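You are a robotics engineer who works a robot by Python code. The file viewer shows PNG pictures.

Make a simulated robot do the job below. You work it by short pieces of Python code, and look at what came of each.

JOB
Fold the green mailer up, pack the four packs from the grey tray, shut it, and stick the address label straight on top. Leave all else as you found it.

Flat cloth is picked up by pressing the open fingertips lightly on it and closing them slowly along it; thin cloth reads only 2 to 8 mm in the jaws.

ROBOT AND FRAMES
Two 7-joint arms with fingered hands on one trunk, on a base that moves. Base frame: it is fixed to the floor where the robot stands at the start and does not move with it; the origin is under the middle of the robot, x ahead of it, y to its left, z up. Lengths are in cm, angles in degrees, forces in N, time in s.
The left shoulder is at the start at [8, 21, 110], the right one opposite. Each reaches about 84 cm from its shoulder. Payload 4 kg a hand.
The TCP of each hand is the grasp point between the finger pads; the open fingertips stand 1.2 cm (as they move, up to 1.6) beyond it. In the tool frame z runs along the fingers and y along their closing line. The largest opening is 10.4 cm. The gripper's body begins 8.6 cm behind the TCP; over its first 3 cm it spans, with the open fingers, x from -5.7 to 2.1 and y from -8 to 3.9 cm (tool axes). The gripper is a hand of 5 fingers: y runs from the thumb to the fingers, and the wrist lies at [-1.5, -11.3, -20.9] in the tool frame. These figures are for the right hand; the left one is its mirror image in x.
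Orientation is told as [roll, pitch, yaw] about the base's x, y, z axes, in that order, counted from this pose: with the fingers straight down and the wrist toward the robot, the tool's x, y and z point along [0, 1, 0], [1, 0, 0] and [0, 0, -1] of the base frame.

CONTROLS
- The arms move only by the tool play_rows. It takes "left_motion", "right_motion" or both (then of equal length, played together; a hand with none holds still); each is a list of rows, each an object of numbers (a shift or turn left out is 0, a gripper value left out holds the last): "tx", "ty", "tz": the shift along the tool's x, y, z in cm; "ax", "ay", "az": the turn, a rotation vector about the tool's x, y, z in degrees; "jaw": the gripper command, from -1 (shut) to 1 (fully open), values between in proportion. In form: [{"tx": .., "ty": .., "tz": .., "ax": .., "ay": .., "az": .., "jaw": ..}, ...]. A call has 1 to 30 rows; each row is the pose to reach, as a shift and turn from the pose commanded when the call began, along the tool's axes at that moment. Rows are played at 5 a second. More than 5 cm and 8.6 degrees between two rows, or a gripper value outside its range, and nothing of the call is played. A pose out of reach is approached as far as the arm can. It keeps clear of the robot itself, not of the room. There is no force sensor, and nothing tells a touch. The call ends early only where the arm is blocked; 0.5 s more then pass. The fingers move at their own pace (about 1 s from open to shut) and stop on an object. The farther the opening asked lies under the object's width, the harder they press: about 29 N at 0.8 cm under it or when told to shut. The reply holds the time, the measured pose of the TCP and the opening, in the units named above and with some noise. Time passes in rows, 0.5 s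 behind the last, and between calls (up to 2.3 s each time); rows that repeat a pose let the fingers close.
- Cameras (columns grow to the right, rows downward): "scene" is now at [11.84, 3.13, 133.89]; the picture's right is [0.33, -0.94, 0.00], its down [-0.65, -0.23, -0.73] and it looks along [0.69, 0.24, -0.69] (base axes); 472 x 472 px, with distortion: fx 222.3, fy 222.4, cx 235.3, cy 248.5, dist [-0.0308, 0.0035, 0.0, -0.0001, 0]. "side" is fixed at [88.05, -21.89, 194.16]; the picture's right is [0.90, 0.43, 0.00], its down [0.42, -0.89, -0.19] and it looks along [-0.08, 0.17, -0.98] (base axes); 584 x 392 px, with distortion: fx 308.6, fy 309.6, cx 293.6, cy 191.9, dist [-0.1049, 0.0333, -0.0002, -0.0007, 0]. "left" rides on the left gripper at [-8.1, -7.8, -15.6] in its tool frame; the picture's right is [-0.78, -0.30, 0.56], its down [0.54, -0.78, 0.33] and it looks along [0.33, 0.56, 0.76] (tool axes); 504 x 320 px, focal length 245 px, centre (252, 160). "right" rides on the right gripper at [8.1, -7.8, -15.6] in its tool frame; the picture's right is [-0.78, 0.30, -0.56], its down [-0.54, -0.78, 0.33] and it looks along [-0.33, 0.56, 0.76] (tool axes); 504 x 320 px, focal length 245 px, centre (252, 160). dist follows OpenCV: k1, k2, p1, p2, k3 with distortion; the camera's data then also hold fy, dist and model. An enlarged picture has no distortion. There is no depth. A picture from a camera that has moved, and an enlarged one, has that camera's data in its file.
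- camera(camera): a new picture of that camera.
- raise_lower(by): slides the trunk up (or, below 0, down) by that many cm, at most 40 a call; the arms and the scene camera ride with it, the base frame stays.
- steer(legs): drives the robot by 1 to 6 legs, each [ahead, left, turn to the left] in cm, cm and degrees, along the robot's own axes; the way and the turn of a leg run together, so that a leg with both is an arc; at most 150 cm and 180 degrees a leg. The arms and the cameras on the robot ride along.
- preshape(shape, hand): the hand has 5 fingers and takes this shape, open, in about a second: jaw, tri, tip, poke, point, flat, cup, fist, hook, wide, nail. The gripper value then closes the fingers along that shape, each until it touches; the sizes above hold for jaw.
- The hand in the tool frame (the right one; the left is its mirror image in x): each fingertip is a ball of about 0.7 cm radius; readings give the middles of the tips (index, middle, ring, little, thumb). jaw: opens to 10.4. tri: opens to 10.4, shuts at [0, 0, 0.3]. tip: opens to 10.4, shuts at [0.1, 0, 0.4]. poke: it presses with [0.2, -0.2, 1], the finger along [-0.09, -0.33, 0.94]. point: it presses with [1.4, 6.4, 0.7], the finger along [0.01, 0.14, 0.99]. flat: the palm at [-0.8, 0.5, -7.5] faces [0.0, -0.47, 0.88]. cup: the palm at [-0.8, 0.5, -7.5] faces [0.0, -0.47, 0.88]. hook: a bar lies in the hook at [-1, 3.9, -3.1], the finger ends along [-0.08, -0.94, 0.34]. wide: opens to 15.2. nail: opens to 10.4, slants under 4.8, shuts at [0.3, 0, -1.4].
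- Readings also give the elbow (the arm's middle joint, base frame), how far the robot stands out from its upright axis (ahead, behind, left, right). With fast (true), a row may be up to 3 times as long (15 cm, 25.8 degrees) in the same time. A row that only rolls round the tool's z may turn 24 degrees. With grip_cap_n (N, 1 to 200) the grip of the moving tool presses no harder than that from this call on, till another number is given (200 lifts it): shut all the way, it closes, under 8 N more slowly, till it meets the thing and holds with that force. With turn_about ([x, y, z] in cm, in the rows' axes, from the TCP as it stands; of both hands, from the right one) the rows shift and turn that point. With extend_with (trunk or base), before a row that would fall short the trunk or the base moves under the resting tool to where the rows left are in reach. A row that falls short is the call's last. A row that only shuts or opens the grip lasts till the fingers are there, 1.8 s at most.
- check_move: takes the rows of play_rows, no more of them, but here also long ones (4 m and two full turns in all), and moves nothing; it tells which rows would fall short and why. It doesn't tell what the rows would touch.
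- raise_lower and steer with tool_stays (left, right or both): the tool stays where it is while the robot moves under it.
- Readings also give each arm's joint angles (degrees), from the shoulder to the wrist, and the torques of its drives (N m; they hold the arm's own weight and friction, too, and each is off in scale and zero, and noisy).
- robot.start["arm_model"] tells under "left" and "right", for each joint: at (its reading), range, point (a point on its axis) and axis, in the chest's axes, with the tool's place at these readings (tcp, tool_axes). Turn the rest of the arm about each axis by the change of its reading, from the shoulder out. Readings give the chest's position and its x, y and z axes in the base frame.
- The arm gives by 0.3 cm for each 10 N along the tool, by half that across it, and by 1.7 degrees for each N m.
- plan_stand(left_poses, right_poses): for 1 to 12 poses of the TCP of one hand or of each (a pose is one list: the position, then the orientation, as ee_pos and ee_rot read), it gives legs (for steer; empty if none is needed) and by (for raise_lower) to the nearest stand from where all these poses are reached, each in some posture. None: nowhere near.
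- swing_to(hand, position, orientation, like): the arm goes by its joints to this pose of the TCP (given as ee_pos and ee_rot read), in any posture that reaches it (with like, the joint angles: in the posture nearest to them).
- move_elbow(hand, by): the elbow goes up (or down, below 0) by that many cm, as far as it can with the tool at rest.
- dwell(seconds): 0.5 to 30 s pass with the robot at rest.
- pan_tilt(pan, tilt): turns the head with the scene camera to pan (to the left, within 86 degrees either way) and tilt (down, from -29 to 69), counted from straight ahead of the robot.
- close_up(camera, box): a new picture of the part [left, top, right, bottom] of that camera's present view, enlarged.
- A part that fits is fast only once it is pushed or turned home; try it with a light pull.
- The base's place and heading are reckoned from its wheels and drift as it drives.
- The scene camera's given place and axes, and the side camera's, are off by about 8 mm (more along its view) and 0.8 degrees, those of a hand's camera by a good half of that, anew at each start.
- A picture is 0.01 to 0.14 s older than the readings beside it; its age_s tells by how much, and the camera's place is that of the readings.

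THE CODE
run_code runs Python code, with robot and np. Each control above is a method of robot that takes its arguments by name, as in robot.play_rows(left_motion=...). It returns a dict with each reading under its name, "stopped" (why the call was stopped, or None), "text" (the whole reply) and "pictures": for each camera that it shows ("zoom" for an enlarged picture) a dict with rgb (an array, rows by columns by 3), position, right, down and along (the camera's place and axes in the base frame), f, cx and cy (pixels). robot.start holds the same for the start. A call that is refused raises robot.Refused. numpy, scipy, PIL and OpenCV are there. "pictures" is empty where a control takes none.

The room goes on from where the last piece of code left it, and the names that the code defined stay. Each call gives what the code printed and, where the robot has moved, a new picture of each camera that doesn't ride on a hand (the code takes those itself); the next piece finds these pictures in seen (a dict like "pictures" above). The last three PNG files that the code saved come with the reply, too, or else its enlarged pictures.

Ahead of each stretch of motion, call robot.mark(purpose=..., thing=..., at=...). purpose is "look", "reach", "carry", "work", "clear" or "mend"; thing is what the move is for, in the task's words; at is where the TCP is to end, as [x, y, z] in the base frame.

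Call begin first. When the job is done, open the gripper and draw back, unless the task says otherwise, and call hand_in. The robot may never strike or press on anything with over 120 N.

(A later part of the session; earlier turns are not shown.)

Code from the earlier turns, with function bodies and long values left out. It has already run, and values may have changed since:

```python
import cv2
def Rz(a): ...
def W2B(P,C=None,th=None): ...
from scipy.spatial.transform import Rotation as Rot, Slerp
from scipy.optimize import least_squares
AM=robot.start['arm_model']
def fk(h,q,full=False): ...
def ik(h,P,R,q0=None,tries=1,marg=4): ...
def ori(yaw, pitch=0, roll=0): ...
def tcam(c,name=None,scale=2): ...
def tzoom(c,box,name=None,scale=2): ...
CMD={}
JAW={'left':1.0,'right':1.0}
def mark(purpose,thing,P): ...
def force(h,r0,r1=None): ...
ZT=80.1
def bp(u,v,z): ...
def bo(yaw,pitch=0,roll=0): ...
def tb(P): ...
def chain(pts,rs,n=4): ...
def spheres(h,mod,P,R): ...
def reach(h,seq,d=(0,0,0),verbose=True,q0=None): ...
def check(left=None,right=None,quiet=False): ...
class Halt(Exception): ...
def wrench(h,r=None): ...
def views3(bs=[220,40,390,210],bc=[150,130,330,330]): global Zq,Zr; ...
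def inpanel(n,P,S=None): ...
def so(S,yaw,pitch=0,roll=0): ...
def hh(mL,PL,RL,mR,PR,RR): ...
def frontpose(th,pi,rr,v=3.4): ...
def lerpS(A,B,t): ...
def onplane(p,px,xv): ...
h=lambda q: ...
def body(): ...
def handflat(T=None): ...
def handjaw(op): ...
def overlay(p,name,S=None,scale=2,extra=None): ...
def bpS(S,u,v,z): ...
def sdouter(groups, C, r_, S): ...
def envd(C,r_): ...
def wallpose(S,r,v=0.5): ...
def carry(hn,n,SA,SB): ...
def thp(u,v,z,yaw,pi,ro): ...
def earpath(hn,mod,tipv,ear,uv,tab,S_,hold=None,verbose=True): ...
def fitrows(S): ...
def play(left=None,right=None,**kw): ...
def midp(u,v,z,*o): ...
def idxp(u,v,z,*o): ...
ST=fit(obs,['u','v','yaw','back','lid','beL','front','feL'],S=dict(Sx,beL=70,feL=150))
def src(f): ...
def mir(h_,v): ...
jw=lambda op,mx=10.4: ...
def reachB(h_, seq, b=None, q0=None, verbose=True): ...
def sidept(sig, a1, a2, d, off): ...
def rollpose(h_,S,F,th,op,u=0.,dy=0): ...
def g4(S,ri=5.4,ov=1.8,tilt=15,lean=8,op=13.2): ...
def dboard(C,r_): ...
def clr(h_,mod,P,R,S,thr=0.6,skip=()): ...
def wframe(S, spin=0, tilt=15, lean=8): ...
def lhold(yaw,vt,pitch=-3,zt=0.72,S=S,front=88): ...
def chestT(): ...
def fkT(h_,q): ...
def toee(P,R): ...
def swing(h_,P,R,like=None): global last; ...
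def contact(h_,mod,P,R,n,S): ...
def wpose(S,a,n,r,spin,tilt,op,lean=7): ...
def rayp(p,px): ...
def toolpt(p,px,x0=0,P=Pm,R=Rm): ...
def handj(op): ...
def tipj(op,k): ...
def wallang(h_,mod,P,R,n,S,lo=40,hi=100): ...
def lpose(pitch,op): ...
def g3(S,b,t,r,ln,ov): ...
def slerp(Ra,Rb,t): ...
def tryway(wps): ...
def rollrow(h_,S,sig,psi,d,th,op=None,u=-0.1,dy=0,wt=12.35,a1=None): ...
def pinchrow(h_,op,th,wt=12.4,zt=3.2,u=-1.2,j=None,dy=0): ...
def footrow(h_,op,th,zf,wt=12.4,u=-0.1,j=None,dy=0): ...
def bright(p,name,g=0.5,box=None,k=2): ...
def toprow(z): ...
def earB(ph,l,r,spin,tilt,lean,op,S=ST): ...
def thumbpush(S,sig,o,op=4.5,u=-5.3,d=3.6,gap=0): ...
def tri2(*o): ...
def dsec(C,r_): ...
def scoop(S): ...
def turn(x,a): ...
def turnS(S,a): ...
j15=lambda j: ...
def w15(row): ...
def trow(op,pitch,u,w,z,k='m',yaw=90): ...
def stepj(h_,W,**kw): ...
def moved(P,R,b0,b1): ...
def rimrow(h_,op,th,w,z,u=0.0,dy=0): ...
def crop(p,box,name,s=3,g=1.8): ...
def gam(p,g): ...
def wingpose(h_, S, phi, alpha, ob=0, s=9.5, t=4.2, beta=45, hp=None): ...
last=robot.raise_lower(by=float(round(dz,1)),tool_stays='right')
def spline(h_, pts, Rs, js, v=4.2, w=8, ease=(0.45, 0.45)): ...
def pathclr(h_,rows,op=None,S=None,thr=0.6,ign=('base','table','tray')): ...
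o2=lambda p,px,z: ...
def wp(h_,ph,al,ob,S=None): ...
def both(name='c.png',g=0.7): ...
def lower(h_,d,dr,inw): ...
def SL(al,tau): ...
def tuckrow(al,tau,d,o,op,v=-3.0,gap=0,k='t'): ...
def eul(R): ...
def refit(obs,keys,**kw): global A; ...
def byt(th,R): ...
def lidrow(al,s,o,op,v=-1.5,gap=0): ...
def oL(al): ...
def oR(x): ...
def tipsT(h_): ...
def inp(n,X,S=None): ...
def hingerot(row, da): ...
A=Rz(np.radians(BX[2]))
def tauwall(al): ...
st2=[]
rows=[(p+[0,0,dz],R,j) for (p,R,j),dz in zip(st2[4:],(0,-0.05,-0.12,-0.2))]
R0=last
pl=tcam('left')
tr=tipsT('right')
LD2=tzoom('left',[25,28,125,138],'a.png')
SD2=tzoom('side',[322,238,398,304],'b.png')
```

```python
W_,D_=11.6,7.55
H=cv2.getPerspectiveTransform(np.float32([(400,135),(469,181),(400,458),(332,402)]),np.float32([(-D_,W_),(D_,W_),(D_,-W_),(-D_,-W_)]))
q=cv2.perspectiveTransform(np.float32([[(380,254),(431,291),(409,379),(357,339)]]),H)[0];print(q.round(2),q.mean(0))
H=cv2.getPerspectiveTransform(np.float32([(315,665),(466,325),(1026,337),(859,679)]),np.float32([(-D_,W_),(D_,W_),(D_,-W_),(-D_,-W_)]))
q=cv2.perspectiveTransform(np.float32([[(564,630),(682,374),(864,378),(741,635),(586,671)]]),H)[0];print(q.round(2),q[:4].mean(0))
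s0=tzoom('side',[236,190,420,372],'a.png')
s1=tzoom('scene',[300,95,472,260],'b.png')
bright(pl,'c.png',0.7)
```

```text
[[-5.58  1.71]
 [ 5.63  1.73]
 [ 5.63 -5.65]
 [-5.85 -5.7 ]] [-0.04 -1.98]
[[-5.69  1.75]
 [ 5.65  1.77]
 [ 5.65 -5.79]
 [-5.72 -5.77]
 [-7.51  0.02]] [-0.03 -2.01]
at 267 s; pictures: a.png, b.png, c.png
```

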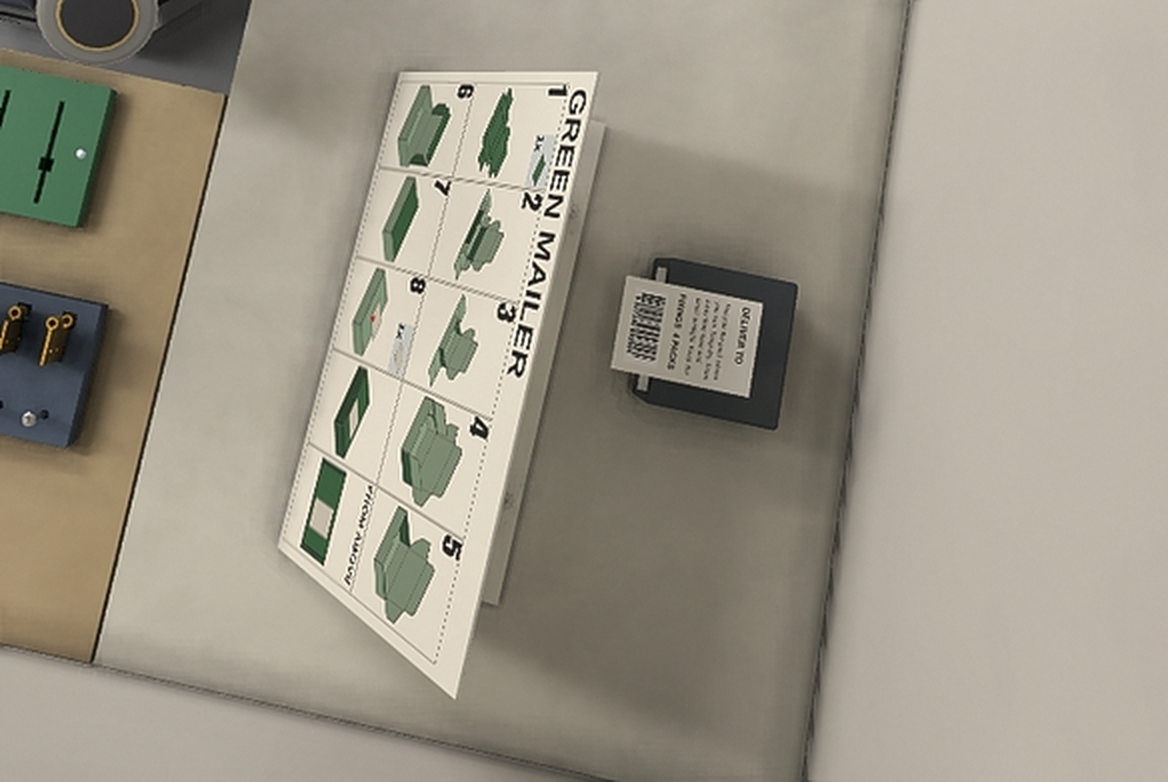

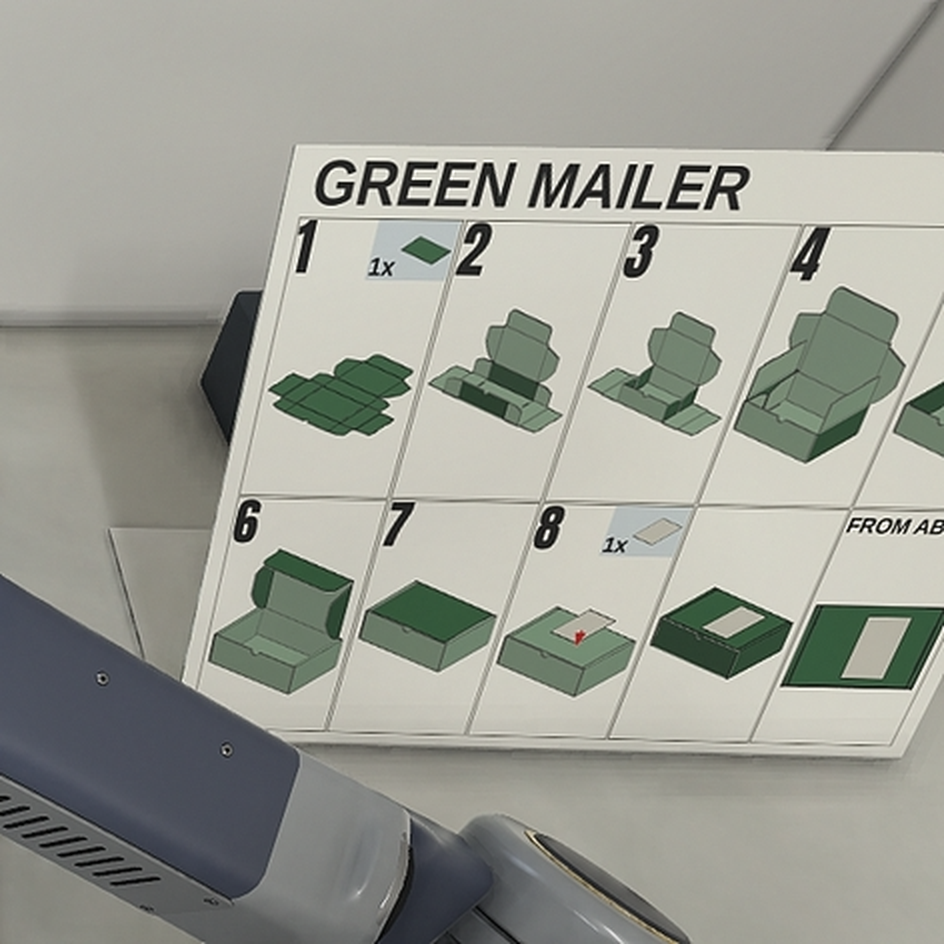

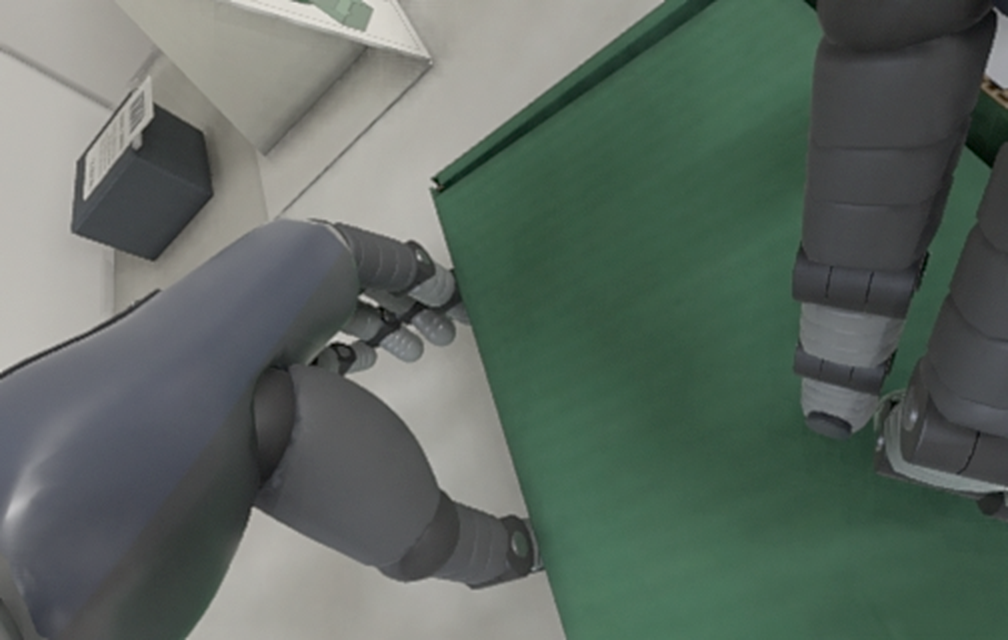

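```python
print(last['text'])
print(robot.start['arm_model']['left'])
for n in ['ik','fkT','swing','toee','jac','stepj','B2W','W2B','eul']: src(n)
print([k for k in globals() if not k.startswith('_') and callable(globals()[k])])
sc=tcam('scene','a.png');sd=tzoom('side',[60,0,420,240],'b.png')
```

```text
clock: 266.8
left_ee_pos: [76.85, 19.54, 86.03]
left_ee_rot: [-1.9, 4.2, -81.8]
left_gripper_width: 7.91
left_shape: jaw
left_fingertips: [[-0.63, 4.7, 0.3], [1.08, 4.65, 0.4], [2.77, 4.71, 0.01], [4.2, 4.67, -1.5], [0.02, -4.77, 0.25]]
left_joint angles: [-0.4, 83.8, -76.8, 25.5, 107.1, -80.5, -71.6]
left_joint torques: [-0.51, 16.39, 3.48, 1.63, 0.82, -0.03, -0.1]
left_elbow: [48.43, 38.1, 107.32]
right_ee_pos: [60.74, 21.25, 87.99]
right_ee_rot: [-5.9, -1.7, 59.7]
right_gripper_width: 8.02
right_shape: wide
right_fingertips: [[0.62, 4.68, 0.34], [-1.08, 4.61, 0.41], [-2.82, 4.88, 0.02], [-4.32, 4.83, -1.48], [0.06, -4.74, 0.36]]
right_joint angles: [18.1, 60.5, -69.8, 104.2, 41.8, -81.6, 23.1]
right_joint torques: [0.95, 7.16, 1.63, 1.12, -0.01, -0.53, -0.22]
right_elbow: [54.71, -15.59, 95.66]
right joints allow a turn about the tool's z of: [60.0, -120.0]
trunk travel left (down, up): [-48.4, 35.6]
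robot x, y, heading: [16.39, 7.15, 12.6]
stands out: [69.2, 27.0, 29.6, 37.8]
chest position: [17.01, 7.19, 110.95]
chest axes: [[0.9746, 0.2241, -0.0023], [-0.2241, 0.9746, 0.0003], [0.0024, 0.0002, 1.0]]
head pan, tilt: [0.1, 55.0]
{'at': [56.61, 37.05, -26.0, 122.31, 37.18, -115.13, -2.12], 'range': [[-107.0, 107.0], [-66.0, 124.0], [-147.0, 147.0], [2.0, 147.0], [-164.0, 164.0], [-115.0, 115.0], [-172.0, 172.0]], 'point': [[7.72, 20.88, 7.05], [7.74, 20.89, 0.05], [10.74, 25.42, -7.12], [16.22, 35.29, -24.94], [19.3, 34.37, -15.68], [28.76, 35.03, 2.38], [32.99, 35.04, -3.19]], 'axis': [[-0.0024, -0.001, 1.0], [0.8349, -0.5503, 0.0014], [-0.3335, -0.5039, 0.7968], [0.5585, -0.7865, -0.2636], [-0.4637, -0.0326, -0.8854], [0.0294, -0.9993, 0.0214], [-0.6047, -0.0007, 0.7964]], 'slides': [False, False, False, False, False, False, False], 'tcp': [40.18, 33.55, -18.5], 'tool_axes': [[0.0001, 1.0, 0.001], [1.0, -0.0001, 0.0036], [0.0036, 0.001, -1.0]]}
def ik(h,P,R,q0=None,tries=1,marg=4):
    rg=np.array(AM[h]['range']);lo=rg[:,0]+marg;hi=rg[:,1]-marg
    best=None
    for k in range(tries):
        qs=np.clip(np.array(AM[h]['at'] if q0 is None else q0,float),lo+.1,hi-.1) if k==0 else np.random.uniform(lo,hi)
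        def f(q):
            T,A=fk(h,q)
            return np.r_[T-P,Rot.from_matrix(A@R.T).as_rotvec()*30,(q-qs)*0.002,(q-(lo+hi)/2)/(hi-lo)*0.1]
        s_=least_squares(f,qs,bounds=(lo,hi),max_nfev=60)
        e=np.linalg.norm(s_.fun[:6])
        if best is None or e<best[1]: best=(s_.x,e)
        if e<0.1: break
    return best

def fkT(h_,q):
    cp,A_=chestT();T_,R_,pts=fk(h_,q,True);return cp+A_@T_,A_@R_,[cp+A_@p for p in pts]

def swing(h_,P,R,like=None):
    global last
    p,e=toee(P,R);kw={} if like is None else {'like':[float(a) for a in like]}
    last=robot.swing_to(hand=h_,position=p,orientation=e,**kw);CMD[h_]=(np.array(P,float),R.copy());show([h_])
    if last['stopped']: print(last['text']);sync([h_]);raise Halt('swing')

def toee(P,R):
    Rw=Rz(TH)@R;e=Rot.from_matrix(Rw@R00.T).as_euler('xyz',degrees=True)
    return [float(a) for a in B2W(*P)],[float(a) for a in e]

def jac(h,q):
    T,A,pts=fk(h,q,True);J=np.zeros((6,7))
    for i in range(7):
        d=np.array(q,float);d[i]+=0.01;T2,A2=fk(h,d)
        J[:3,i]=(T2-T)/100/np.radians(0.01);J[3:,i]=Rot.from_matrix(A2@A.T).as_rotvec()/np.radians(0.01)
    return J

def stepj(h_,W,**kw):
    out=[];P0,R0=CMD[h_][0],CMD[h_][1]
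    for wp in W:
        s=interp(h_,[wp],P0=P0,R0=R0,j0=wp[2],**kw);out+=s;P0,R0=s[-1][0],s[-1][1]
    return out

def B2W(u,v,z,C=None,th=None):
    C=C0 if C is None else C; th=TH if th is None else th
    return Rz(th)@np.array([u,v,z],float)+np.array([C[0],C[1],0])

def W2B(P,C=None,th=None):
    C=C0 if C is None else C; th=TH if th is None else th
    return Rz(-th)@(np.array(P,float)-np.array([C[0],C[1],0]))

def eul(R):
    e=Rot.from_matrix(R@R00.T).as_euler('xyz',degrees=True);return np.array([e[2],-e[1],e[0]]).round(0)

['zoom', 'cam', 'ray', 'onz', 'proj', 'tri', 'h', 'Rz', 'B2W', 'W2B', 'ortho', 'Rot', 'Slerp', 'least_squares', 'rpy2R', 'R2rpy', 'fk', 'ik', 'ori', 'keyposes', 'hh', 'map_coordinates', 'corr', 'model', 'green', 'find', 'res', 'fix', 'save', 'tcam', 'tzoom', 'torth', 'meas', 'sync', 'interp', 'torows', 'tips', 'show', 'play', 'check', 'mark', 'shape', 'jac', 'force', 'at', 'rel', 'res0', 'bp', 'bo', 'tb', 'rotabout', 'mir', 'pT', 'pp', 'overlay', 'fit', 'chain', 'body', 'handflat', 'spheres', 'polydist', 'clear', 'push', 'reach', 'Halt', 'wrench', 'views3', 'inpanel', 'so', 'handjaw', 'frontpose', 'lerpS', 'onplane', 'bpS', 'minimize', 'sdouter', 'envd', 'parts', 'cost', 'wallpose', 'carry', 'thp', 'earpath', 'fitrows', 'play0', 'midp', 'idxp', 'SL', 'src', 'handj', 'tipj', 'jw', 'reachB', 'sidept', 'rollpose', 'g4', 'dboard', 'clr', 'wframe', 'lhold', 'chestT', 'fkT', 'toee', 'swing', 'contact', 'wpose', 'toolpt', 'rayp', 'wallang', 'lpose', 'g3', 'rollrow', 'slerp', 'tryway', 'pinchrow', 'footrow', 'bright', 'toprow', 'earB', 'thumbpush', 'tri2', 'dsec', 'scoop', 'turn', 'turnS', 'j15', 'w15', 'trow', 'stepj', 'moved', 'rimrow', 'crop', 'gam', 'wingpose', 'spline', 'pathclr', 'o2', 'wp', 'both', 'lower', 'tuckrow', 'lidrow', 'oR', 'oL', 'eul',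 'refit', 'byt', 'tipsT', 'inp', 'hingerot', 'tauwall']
at 267 s; pictures: a.png, b.png
```

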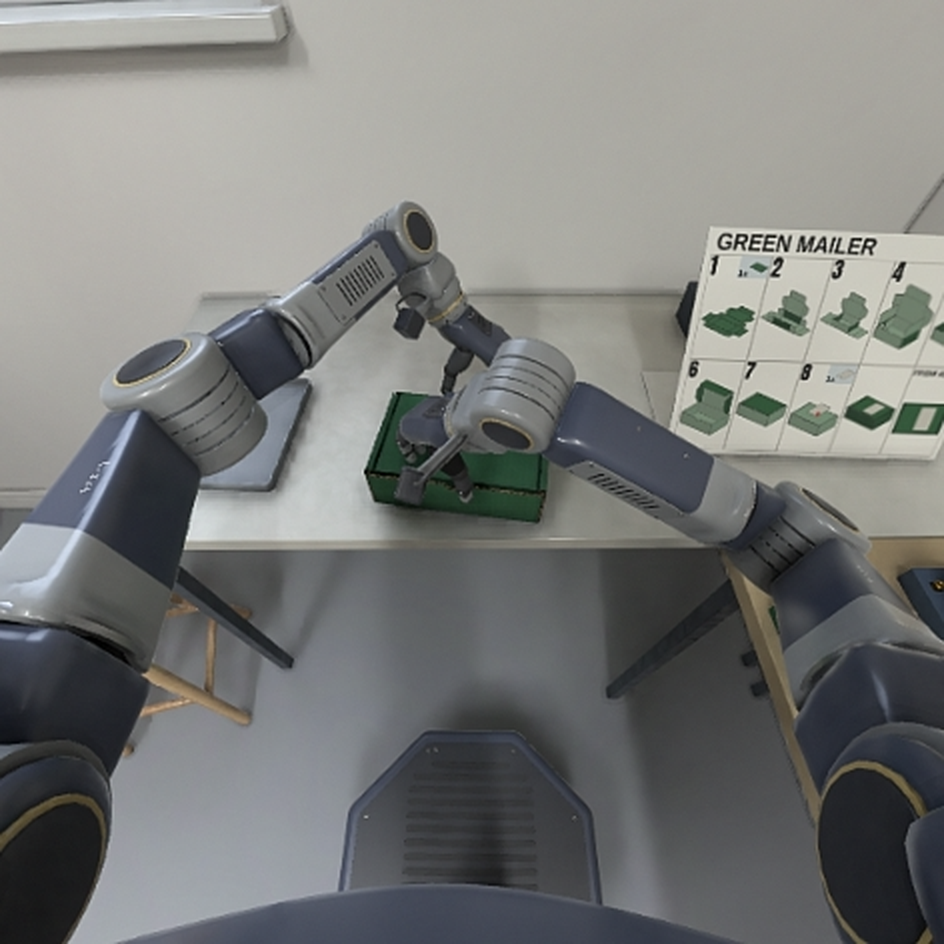

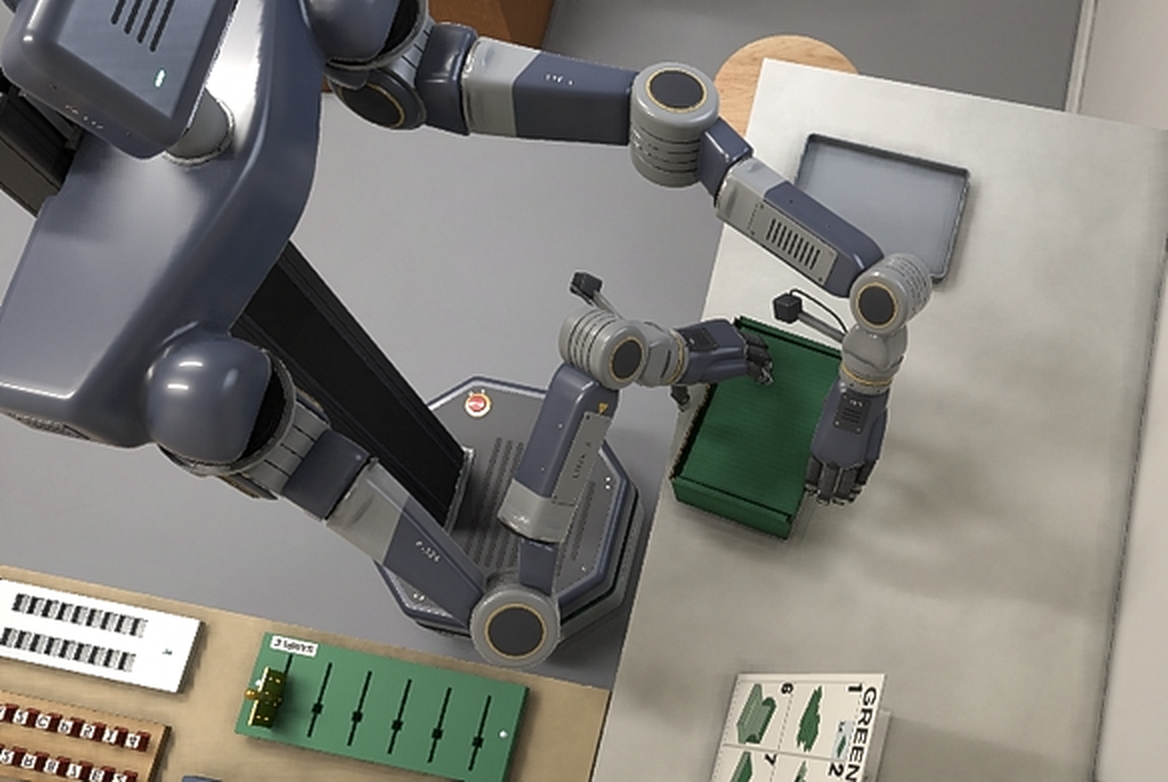

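```python
print('left leg foot',o2(sc,(288,665),0).round(1),'2nd table leg foot',o2(sc,(610,694),0).round(1),'stool',o2(sc,(248,720),0).round(1),o2(sc,(128,752),0).round(1),'others',o2(sc,(742,660),0).round(1),o2(sc,(752,690),0).round(1))
for n,p1,p2 in [('front-right',(520,733),(622,578)),('front-left',(424,731),(637,487)),('right',(590,812),(545,622)),('left',(348,808),(590,412))]:
    print(n,tri2((sc,p1),(sd,p2)))
print('chest',W2B(last['chest position']),'base',W2B(np.r_[last['robot x, y, heading'][:2],0]))
print('column front',o2(sd,(470,450),22).round(1),o2(sd,(452,528),22).round(1))
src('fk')
def Rpalm(psi,tilt=0,slope=0):
    # palm-up hand: fingers point along heading psi (deg), tilt>0 = fingers point down; slope>0 = the +u side lower
    z=np.array([1.,0,0]);y=np.array([0,0,-1.]);R=np.c_[np.cross(y,z),y,z]
    return Rot.from_euler('y',slope,degrees=True).as_matrix()@Rz(np.radians(psi))@Rot.from_euler('y',tilt,degrees=True).as_matrix()@R
rg=np.array(AM['left']['range'])
def sols(h_,P,R,b,n=14,marg=3):
    cp=np.array([b[0],b[1],b[3]]);A_=Rz(np.radians(b[2]));rg=np.array(AM[h_]['range']);out=[]
    rs=np.random.RandomState(1)
    for k in range(n):
        q,e=ik(h_,A_.T@(P-cp),A_.T@R,rs.uniform(rg[:,0]+10,rg[:,1]-10),marg=marg)
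        if e<0.15 and not any(np.abs(q-o).max()<12 for o,_ in out):
            out.append((q,[cp+A_@p for p in fk(h_,q,True)[2]]))
    return out
PG=np.array([21.5,-44.3,87.7])
import time;t=time.time()
for b_ in [(-36,0,-20,111),(-36,5,-45,111),(-36,-3,-10,120)]:
  for psi in (-90,-70):
    for q,pts in sols('left',PG,Rpalm(psi),b_):
        print(b_,psi,q.round(),'elb',pts[3].round(),'wr',pts[5].round())
print(time.time()-t)
```

```text
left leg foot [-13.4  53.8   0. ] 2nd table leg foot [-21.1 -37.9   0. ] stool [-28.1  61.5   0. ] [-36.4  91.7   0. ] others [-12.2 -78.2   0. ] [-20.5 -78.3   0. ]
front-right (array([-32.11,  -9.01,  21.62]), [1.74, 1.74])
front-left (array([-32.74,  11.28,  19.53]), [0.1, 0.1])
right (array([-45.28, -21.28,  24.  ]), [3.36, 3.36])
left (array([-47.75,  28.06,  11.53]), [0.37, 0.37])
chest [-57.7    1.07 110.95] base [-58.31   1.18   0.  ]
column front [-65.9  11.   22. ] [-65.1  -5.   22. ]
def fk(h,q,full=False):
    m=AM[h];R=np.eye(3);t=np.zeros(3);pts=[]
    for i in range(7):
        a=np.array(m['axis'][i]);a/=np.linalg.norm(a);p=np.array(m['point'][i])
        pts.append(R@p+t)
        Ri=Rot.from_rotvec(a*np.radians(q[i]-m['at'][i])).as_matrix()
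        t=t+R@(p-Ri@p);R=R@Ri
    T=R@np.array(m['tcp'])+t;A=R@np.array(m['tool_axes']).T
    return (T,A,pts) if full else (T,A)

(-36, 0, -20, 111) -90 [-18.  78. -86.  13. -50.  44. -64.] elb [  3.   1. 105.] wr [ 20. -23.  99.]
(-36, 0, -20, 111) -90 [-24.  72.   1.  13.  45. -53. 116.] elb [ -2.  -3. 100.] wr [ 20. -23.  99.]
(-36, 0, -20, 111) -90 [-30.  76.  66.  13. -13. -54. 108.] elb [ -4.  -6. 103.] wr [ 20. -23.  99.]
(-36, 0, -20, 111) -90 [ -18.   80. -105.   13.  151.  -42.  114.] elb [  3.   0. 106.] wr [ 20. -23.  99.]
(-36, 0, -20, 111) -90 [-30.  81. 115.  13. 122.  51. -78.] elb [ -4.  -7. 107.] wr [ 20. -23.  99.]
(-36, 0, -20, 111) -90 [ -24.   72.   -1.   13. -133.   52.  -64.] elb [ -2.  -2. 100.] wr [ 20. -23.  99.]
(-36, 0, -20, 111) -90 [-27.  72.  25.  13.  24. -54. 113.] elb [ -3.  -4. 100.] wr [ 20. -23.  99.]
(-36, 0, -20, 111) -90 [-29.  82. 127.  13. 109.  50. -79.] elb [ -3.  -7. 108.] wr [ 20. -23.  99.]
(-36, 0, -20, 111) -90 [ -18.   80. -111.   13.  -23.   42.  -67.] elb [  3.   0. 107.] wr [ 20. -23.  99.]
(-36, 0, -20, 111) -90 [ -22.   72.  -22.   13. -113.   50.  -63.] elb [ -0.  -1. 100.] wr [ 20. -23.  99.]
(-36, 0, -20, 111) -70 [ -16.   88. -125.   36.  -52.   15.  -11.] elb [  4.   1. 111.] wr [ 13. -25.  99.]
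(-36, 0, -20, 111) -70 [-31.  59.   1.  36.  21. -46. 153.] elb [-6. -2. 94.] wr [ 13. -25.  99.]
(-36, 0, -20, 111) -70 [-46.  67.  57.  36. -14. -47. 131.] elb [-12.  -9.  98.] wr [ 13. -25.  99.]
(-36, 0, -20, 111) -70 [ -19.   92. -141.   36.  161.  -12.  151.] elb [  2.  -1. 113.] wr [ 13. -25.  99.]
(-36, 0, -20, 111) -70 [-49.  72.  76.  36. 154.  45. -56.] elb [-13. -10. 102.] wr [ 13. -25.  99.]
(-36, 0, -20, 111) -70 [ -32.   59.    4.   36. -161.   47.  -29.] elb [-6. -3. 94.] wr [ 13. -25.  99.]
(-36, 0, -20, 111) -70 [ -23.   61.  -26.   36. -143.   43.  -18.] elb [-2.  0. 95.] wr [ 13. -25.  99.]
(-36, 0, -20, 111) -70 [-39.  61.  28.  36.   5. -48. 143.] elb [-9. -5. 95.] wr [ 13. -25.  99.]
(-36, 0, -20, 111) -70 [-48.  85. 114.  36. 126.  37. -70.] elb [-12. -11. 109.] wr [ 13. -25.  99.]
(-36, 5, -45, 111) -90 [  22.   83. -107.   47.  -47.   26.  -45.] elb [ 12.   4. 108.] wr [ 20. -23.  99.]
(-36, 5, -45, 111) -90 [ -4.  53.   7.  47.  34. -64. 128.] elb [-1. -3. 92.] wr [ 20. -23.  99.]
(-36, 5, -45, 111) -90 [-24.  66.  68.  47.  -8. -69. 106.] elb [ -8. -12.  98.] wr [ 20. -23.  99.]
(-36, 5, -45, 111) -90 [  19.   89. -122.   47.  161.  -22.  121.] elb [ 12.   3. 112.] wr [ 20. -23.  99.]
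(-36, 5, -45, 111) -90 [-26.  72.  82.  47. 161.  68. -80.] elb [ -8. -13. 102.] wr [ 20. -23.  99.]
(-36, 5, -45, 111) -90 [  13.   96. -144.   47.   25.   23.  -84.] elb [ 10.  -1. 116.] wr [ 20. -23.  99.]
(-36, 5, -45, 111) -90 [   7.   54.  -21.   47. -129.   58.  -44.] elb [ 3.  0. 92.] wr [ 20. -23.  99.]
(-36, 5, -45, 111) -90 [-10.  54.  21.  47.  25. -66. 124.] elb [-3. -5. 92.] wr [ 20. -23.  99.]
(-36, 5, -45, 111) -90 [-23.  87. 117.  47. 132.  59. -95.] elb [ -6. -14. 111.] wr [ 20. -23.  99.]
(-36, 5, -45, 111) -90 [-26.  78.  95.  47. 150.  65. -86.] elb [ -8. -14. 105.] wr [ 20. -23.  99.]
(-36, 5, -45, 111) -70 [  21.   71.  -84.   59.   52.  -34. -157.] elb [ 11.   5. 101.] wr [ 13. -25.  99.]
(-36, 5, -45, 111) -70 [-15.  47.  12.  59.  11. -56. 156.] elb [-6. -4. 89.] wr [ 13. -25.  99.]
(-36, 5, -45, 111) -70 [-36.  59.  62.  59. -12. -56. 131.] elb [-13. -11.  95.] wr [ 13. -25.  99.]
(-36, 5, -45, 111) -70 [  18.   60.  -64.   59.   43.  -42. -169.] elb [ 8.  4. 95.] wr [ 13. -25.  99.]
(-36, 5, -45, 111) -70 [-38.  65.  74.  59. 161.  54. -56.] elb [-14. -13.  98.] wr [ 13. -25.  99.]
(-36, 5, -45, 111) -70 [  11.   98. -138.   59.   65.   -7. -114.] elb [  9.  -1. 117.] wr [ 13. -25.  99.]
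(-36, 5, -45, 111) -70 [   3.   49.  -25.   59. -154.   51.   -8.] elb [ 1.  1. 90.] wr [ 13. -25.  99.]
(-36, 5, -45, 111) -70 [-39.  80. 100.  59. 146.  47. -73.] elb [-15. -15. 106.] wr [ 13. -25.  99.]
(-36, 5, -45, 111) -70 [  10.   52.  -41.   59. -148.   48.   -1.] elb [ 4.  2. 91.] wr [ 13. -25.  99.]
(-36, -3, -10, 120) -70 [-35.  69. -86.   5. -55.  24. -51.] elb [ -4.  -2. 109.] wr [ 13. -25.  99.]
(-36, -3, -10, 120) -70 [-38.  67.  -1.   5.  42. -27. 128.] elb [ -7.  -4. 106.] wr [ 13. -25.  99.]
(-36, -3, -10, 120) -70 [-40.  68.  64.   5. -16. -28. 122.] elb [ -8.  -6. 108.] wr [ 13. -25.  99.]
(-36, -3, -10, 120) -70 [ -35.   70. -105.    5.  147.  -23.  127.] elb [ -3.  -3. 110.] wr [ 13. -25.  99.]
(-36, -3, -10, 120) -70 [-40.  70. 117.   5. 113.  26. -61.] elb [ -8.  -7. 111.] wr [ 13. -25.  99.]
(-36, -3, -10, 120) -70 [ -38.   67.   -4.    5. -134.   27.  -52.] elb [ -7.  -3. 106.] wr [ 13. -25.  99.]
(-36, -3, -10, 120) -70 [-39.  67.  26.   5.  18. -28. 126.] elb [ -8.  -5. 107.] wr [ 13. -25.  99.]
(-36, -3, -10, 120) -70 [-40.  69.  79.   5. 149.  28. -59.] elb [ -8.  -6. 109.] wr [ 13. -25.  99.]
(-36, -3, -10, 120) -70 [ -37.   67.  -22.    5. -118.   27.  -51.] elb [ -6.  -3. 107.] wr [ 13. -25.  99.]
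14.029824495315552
at 267 s; pictures: none, as the robot has not moved
```

```python
ST.update(SL(-1.6,83.5))
def armsph(h_,q,b):
    cp=np.array([b[0],b[1],b[3]]);A_=Rz(np.radians(b[2]));T_,R_,pts=fk(h_,q,True);pts=[cp+A_@p for p in pts]
    o=chain([pts[1],pts[3]],[6.5,6.2],5)+chain([pts[3],pts[5]],[5.8,5.0],6)
    return np.array([c for c,_ in o]),np.array([r for _,r in o]),cp+A_@T_,A_@R_
def dbox3(C,r_,lo,hi): return np.linalg.norm(np.maximum(0,np.maximum(np.array(lo)-C,C-np.array(hi))),axis=1)-r_
def env(C,r_):
    Cb=np.array([tb(c) for c in C])
    return dict(board=dboard(C,r_).min().round(1),box=dbox3(Cb,r_,[-7.95,-11.65,0],[7.95,11.65,7.3]).min().round(1),disp=min(dbox3(C,r_,[23.55,-52.7,80],[34.4,-40.7,87.8]).min(),dbox3(C,r_,[22.95,-51.8,87.1],[23.7,-41.6,87.8]).min()).round(1),
      table=dbox3(C,r_,[-16.9,-100,77],[42,60,80.1]).min().round(1),wall=(42-C[:,0]-r_).min().round(1),sec=round(dsec(C,r_),1))
def allsph(h_,q,b,op):
    C,r_,P,R=armsph(h_,q,b);C2,r2=spheres(h_,handj(op),P,R);return np.r_[C,C2],np.r_[r_,r2]
def dd(a,b): return round(float((np.linalg.norm(a[0][:,None]-b[0][None],axis=-1)-a[1][:,None]-b[1][None]).min()),1)
cp,A_=chestT();B0=(cp[0],cp[1],np.degrees(np.arctan2(A_[1,0],A_[0,0])),cp[2]);print(B0)
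B1=(-34,-2,-20,B0[3])
def ikB(h_,P,R,b,q0,marg=3):
    cp=np.array([b[0],b[1],b[3]]);A_=Rz(np.radians(b[2]));return ik(h_,A_.T@(np.array(P)-cp),A_.T@R,np.array(q0,float),marg=marg)
qL=np.array(last['left_joint angles']);qR=np.array(last['right_joint angles'])
PG=np.array([21.5,-45.2,87.7]);RG=Rpalm(-80)
qg,e=ikB('left',PG,RG,B1,[-10,80,-85,35,125,-45,125]);print('grasp',qg.round(),e.round(2),env(*allsph('left',qg,B1,3)))
PPRE=PG-RG[:,2]*11+[0,0,7]
qp,e=ikB('left',PPRE,RG,B1,qg);print('pre',PPRE.round(1),qp.round(),e.round(2),env(*allsph('left',qp,B1,3)))
_,_,P0L,R0L=armsph('left',qp,B0);print('before drive',P0L.round(1),env(*allsph('left',qp,B0,3)))
# placing
for sl in (25,30):
    RP=A@Rpalm(-80,0,sl);PP=bp(5.65-10.13*np.cos(np.radians(sl)),-0.5,7.1+10.13*np.sin(np.radians(sl)))
    qq,e=ikB('left',PP,RP,B0,qp);print('place',qq.round(),e.round(2),env(*allsph('left',qq,B0,0)),armsph('left',qq,B0)[0][[5,-1]].round())
for P_,o in [((-20,-14,100),(50,10,0)),((-20,-18,98),(45,10,0)),((-22,-14,98),(60,10,0)),((-18,-12,100),(60,10,0))]:
    q_,e=ikB('right',P_,ori(*o),B0,qR)
    print(P_,o,q_.round(),e.round(2),env(*allsph('right',q_,B1,4)),dd(allsph('right',q_,B1,4),allsph('left',qg,B1,3)),dd(allsph('right',q_,B0,4),allsph('left',qp,B0,3)))
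```

```text
(np.float64(-57.69725173298578), np.float64(1.0742236902059072), np.float64(-0.34918025938463004), np.float64(110.95))
grasp [ -8.  80. -99.  40. 111. -26. 153.] 0.0 {'board': np.float64(3.1), 'box': np.float64(12.7), 'disp': np.float64(0.7), 'table': np.float64(2.9), 'wall': np.float64(13.0), 'sec': np.float64(31.5)}
pre [ 19.6 -34.4  94.7] [  14.  100. -114.   75.  116.  -17.  169.] 0.0 {'board': np.float64(5.7), 'box': np.float64(17.9), 'disp': np.float64(7.6), 'table': np.float64(9.9), 'wall': np.float64(14.9), 'sec': np.float64(32.3)}
before drive [  3.7 -11.4  94.7] {'board': np.float64(15.7), 'box': np.float64(2.4), 'disp': np.float64(34.6), 'table': np.float64(9.9), 'wall': np.float64(36.9), 'sec': np.float64(28.4)}
place [ 39.  84. -96.  77. 138. -67. 129.] 0.0 {'board': np.float64(31.1), 'box': np.float64(0.6), 'disp': np.float64(52.1), 'table': np.float64(8.1), 'wall': np.float64(38.1), 'sec': np.float64(36.1)} [[-28.  42. 108.]
 [ -6.  22. 104.]]
place [ 37.  84. -96.  74. 140. -72. 132.] 0.0 {'board': np.float64(31.1), 'box': np.float64(1.4), 'disp': np.float64(51.8), 'table': np.float64(8.9), 'wall': np.float64(37.3), 'sec': np.float64(36.4)} [[-27.  41. 108.]
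 [ -5.  21. 105.]]
(-20, -14, 100) (50, 10, 0) [  53.   57.  -40.  126.   81. -100.    1.] 0.0 {'board': np.float64(7.3), 'box': np.float64(19.6), 'disp': np.float64(27.6), 'table': np.float64(11.0), 'wall': np.float64(40.6), 'sec': np.float64(3.2)} 11.2 12.9
(-20, -18, 98) (45, 10, 0) [  61.   51.  -41.  127.   79. -101.   -4.] 0.0 {'board': np.float64(7.6), 'box': np.float64(21.9), 'disp': np.float64(26.7), 'table': np.float64(12.1), 'wall': np.float64(42.1), 'sec': np.float64(2.4)} 13.7 15.0
(-22, -14, 98) (60, 10, 0) [  55.   51.  -41.  126.   85. -102.  -10.] 0.0 {'board': np.float64(7.9), 'box': np.float64(17.8), 'disp': np.float64(28.4), 'table': np.float64(10.5), 'wall': np.float64(42.1), 'sec': np.float64(2.6)} 12.2 13.7
(-18, -12, 100) (60, 10, 0) [ 47.  58. -41. 118.  83. -98.  -8.] 0.0 {'board': np.float64(5.0), 'box': np.float64(18.2), 'disp': np.float64(26.2), 'table': np.float64(10.0), 'wall': np.float64(37.6), 'sec': np.float64(3.8)} 8.1 9.9
at 267 s; pictures: none, as the robot has not moved
```

```python
B1=(-33,-2.5,-17,B0[3])
qg,e=ikB('left',PG,RG,B1,[-10,80,-85,35,135,-35,135]);print('grasp',qg.round(),e.round(2),env(*allsph('left',qg,B1,3)))
PPRE=PG-RG[:,2]*12+[0,0,8]
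qp,e=ikB('left',PPRE,RG,B1,qg);print('pre',PPRE.round(1),qp.round(),e.round(2),env(*allsph('left',qp,B1,3)))
_,_,P0L,R0L=armsph('left',qp,B0);print('before drive',P0L.round(1),env(*allsph('left',qp,B0,3)))
# left: rise, then roll about the wrist while moving over
Pa=CMD['left'][0]+[0.8,0,5];qa,e=ikB('left',Pa,bo(-87,-2,0),B0,qL);print(qa.round(),e)
N=21;Lr=[]
Pa,Ra=armsph('left',qa,B0)[2:]
Lr+=[(CMD['left'][0]+[0.5,0,1.8],slerp(CMD['left'][1],Ra,.4),jw(8)),(Pa,Ra,jw(8))]
for k in range(1,N+1):
    t=k/N;q=qa+(qp-qa)*t;_,_,P,R=armsph('left',q,B0);P=P+[0,0,3.0*np.sin(np.pi*min(1,t*1.0))**1]
    Lr.append((P,R,jw(8-4*t)))
st=[np.degrees(Rot.from_matrix(Lr[i][1].T@Lr[i+1][1]).magnitude()) for i in range(len(Lr)-1)];print(np.round(st,1))
PRK=np.array([-20,-12,104.]);RRK=ori(55,12,0)
Rr_=spline('right',[CMD['right'][0],CMD['right'][0]+[-0.8,-0.5,4],PRK],[CMD['right'][1],CMD['right'][1],RRK],[JAW['right'],JAW['right'],jw(4,15.2)],v=3.2)
print(len(Rr_))
ql,qr=qL,qR
for i,l in enumerate(Lr):
    r=Rr_[min(i,len(Rr_)-1)]
    ql,e1=ikB('left',l[0],l[1],B0,ql);qr,e2=ikB('right',r[0],r[1],B0,qr)
    SLs=allsph('left',ql,B0,(l[2]+1)*5.2);SRs=allsph('right',qr,B0,(r[2]+1)*7.6)
    if i%2==0: print(i,l[0].round(1),ql.round(),round(e1,2),env(*SLs)['box'],env(*SRs)['box'],dd(SLs,SRs))
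print(qr.round(),armsph('right',qr,B0)[0][5].round())
for t in (0.33,0.66,1):
    b_=tuple(np.array(B0)+(np.array(B1)-np.array(B0))*t);print(t,env(*allsph('left',ql,b_,6)),env(*allsph('right',qr,b_,4)))
print(check(left=Lr,right=Rr_))
```

```text
grasp [ -12.   82. -104.   40.  119.  -24.  151.] 0.0 {'board': np.float64(3.1), 'box': np.float64(13.5), 'disp': np.float64(0.7), 'table': np.float64(2.9), 'wall': np.float64(13.0), 'sec': np.float64(31.5)}
pre [ 19.4 -33.4  95.7] [  12.  102. -114.   78.  118.  -17.  169.] 0.0 {'board': np.float64(5.7), 'box': np.float64(18.2), 'disp': np.float64(9.0), 'table': np.float64(10.9), 'wall': np.float64(15.0), 'sec': np.float64(32.6)}
before drive [  1.4 -13.5  95.7] {'board': np.float64(14.5), 'box': np.float64(3.4), 'disp': np.float64(34.3), 'table': np.float64(10.9), 'wall': np.float64(38.3), 'sec': np.float64(26.3)}
[ -0.  88. -73.  24. 106. -83. -71.] 0.0004005934258382659
[ 1.7  9.6  9.5  9.5  9.5  9.5  9.5  9.5  9.5  9.6  9.6  9.7  9.8  9.9 10.  10.1 10.2 10.4 10.5 10.6 10.8 10.9]
10
0 [ 4.  -0.8 88. ] [ -1.  85. -74.  23. 106. -82. -73.] 0.0 0.5 0.6 6.5
2 [ 4.3 -1.6 92.3] [ -0.  88. -69.  27. 101. -82. -59.] 0.0 3.9 5.5 6.7
4 [ 4.2 -3.6 94.3] [  0.  88. -66.  32.  95. -78. -36.] 0.0 5.9 9.6 6.9
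6 [ 3.9 -6.  96.2] [  0.  87. -62.  36.  90. -76. -12.] 0.0 7.8 12.9 8.8
8 [ 3.7 -8.4 97.8] [  0.  86. -59.  41.  84. -73.  11.] 0.0 9.6 15.6 13.0
10 [  3.5 -10.7  99. ] [  0.  83. -56.  46.  78. -72.  34.] 0.0 10.4 16.1 14.9
12 [  3.2 -12.6  99.9] [  0.  80. -52.  51.  72. -70.  56.] 0.0 10.0 16.1 13.9
14 [  3.  -14.1 100.3] [  0.  76. -49.  57.  66. -70.  78.] 0.0 8.8 16.1 13.6
16 [  2.8 -14.9 100.2] [ -1.  70. -45.  62.  61. -70.  99.] 0.0 7.5 16.1 13.1
18 [  2.5 -15.1  99.3] [ -1.  64. -40.  68.  55. -70. 120.] 0.0 6.5 16.1 11.8
20 [  2.1 -14.6  97.8] [ -3.  57. -35.  73.  50. -70. 139.] 0.0 5.1 16.1 10.7
22 [  1.4 -13.5  95.7] [ -5.  50. -30.  78.  46. -71. 158.] 0.0 3.1 16.1 10.0
[  41.   61.  -28.  122.   83. -107.    3.] [-32. -37.  95.]
0.33 {'board': np.float64(7.0), 'box': np.float64(0.9), 'disp': np.float64(24.9), 'table': np.float64(4.1), 'wall': np.float64(30.1), 'sec': np.float64(25.9)} {'board': np.float64(20.9), 'box': np.float64(16.5), 'disp': np.float64(42.7), 'table': np.float64(11.7), 'wall': np.float64(49.8), 'sec': np.float64(6.4)}
0.66 {'board': np.float64(4.0), 'box': np.float64(-3.5), 'disp': np.float64(16.2), 'table': np.float64(4.0), 'wall': np.float64(22.4), 'sec': np.float64(28.4)} {'board': np.float64(13.7), 'box': np.float64(17.9), 'disp': np.float64(35.6), 'table': np.float64(9.7), 'wall': np.float64(43.5), 'sec': np.float64(6.8)}
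1 {'board': np.float64(5.7), 'box': np.float64(-3.5), 'disp': np.float64(8.2), 'table': np.float64(4.0), 'wall': np.float64(15.0), 'sec': np.float64(32.3)} {'board': np.float64(6.9), 'box': np.float64(20.0), 'disp': np.float64(29.1), 'table': np.float64(8.6), 'wall': np.float64(37.4), 'sec': np.float64(6.2)}
left hand would fall short: row 21, 22, 23 (row 21: joint 4 at its end (1 is at the shoulder); short by 0.6 cm and 233.0 degrees; another posture of the arm reaches the last pose; with extend_with the robot looks for a place from which the rows are in reach)
left fingertips at the last pose, as now bent (base frame): [[78.5, 6.7, 90.7], [77.1, 5.6, 90.7], [75.6, 4.8, 90.7], [73.6, 5.0, 90.7], [77.9, 6.4, 100.2]]
right fingertips at the last pose, as now bent (base frame): [[57.8, 7.6, 104.5], [59.4, 7.0, 104.5], [61.0, 6.5, 104.9], [62.3, 5.6, 106.4], [55.0, -1.2, 102.6]]
False
at 267 s; pictures: scene, side
```

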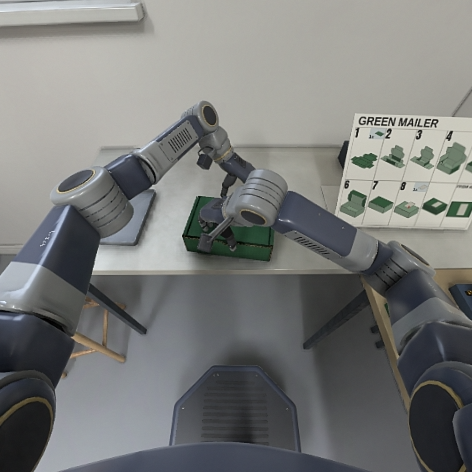

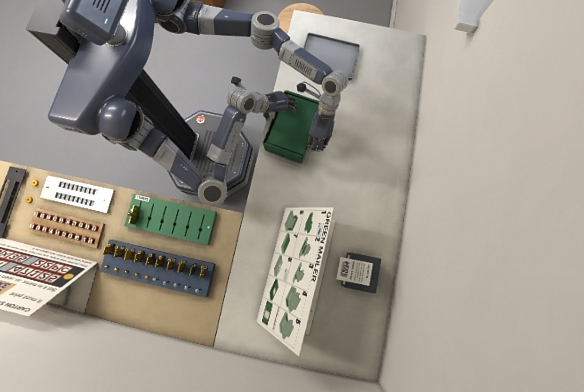

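```python
def ikE(h_,P,R,b,q0,q3):
    cp=np.array([b[0],b[1],b[3]]);A_=Rz(np.radians(b[2]));Pl=A_.T@(np.array(P)-cp);Rl=A_.T@R;rg=np.array(AM[h_]['range'])
    def f(q):
        T_,Q=fk(h_,q);return np.r_[T_-Pl,Rot.from_matrix(Q@Rl.T).as_rotvec()*30,(q[2]-q3)*0.05]
    s_=least_squares(f,np.clip(np.array(q0,float),rg[:,0]+2.1,rg[:,1]-2.1),bounds=(rg[:,0]+2,rg[:,1]-2));return s_.x,np.linalg.norm(s_.fun[:6])
for q3 in (-75,-85,-95):
    qg,e=ikE('left',PG,RG,B1,[-10,80,-85,35,-50,30,-40],q3);qp,e2=ikE('left',PPRE,RG,B1,qg,q3)
    print(q3,'grasp',qg.round(),e.round(2),env(*allsph('left',qg,B1,3))['box'],armsph('left',qg,B1)[0][5].round(),'pre',qp.round(),e2.round(2),env(*allsph('left',qp,B1,3))['box'],armsph('left',qp,B1)[0][5].round())
qp,_=ikE('left',PPRE,RG,B1,qg,-88)
Pa=CMD['left'][0]+[0.5,0,9];Ra=bo(-87,-2,0);qa,e=ikE('left',Pa,Ra,B0,qL,-77);print(qa.round(),e)
qr,e=ikE('right',PRK,RRK,B0,qR,-60);print('right park',qr.round(),e,armsph('right',qr,B0)[0][5].round())
SRs=allsph('right',qr,B0,4)
for t in np.linspace(0,1,9):
    q=qa+(qp-qa)*t;S_=allsph('left',q,B0,8);print(round(t,2),armsph('left',q,B0)[2].round(1),{k:float(v) for k,v in env(*S_).items() if k in('box','board','table')},dd(S_,SRs))
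for t in (0.33,0.66,1):
    b_=tuple(np.array(B0)+(np.array(B1)-np.array(B0))*t);print(t,{k:float(v) for k,v in env(*allsph('left',qp,b_,10)).items()},{k:float(v) for k,v in env(*allsph('right',qr,b_,4)).items()})
```

```text
-75 grasp [-12.  71. -75.  40. -94.  34. -24.] 0.0 7.6 [  6.   3. 101.] pre [  15.   72.  -75.   78. -107.   47.   -6.] 0.0 8.7 [  9.  16. 101.]
-85 grasp [-11.  75. -85.  40. -84.  31. -24.] 0.0 9.7 [  7.   3. 103.] pre [ 16.  79. -85.  78. -99.  40.  -3.] 0.0 13.1 [ 10.  17. 105.]
-95 grasp [-11.  78. -95.  40. -73.  27. -26.] 0.0 12.0 [  7.   3. 105.] pre [ 16.  87. -95.  78. -90.  32.  -2.] 0.0 16.6 [ 11.  17. 110.]
[  0.  93. -77.  25. 112. -85. -69.] 3.314258800126983e-11
right park [ 70.  89. -60. 122. 107. -67.  -0.] 9.78646096593054e-13 [-42. -49. 110.]
0.0 [ 4.  -0.8 95.2] {'board': 22.1, 'box': 6.5, 'table': 13.9} 18.3
0.12 [12.2  4.9 93. ] {'board': 26.8, 'box': 9.3, 'table': 10.2} 19.7
0.25 [19.7  8.5 96.6] {'board': 31.0, 'box': 13.6, 'table': 13.5} 21.2
0.38 [ 24.    7.5 103.9] {'board': 30.0, 'box': 12.2, 'table': 19.7} 19.8
0.5 [ 23.5   1.7 110.7] {'board': 24.5, 'box': 12.9, 'table': 20.2} 18.0
0.62 [ 18.5  -6.4 113.4] {'board': 17.5, 'box': 14.1, 'table': 21.2} 16.0
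0.75 [ 11.1 -13.2 110.5] {'board': 11.5, 'box': 14.4, 'table': 21.7} 14.1
0.88 [  4.5 -15.8 103.4] {'board': 11.0, 'box': 8.9, 'table': 16.1} 9.9
1.0 [  1.4 -13.5  95.7] {'board': 14.1, 'box': 1.9, 'table': 9.4} 10.0
0.33 {'board': 7.1, 'box': 4.8, 'disp': 24.6, 'table': 8.5, 'wall': 30.1, 'sec': 25.2} {'board': 20.9, 'box': 16.5, 'disp': 42.7, 'table': 22.2, 'wall': 49.8, 'sec': 16.4}
0.66 {'board': 3.3, 'box': 11.8, 'disp': 15.8, 'table': 8.5, 'wall': 22.4, 'sec': 27.7} {'board': 13.7, 'box': 17.9, 'disp': 35.6, 'table': 22.2, 'wall': 43.5, 'sec': 16.1}
1 {'board': 5.7, 'box': 14.2, 'disp': 7.5, 'table': 8.5, 'wall': 15.0, 'sec': 31.8} {'board': 6.9, 'box': 20.0, 'disp': 29.1, 'table': 22.2, 'wall': 37.4, 'sec': 16.0}
at 267 s; pictures: none, as the robot has not moved
```

```python
Pa=CMD['left'][0]+[0.8,0,9];Ra=bo(-87,-2,0)
Lr=spline('left',[CMD['left'][0],CMD['left'][0]+[0.6,0,2.5],Pa],[CMD['left'][1],Ra,Ra],[JAW['left']]*3,v=1.8)
Rr_=spline('right',[CMD['right'][0],CMD['right'][0]+[-0.8,-0.5,4],PRK],[CMD['right'][1],CMD['right'][1],RRK],[JAW['right'],JAW['right'],jw(4,15.2)],v=4.0)
print(len(Lr),len(Rr_))
if check(left=Lr,right=Rr_):
    mark('clear','shut mailer',PRK)
    play(left=Lr,right=Rr_)
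    print(W2B(last['right_elbow']).round(1),W2B(last['left_elbow']).round(1))
    a=tzoom('side',[250,75,335,175],'a.png');b=tzoom('scene',[165,170,295,290],'b.png')
    pr=tcam('right');pl=tcam('left');both()
```

```text
7 8
left pos [ 4.09 -0.82 94.93] err [-0.17 -0.03 -0.29] rerr [ 0.51  0.06 -0.09] w 7.91 
   q [ -0.3  91.9 -72.6  24.9 107.1 -86.3 -68.4] tq [ 0.5  16.2   3.24  1.83  0.7   0.34 -0.03]
right pos [-20.01 -12.03 103.84] err [-0.01 -0.03 -0.16] rerr [-0.06 -0.08 -0.12] w 3.94 
   q [ 48.7  64.9 -36.1 122.7  87.8 -98.8   4.1] tq [ 0.2   8.37  2.74  0.04 -0.03  1.19 -0.08]
[-33.9 -40.8  96.8] [-19.9  23.5 111.5]
at 269 s; pictures: scene, side, a.png, b.png, c.png
```

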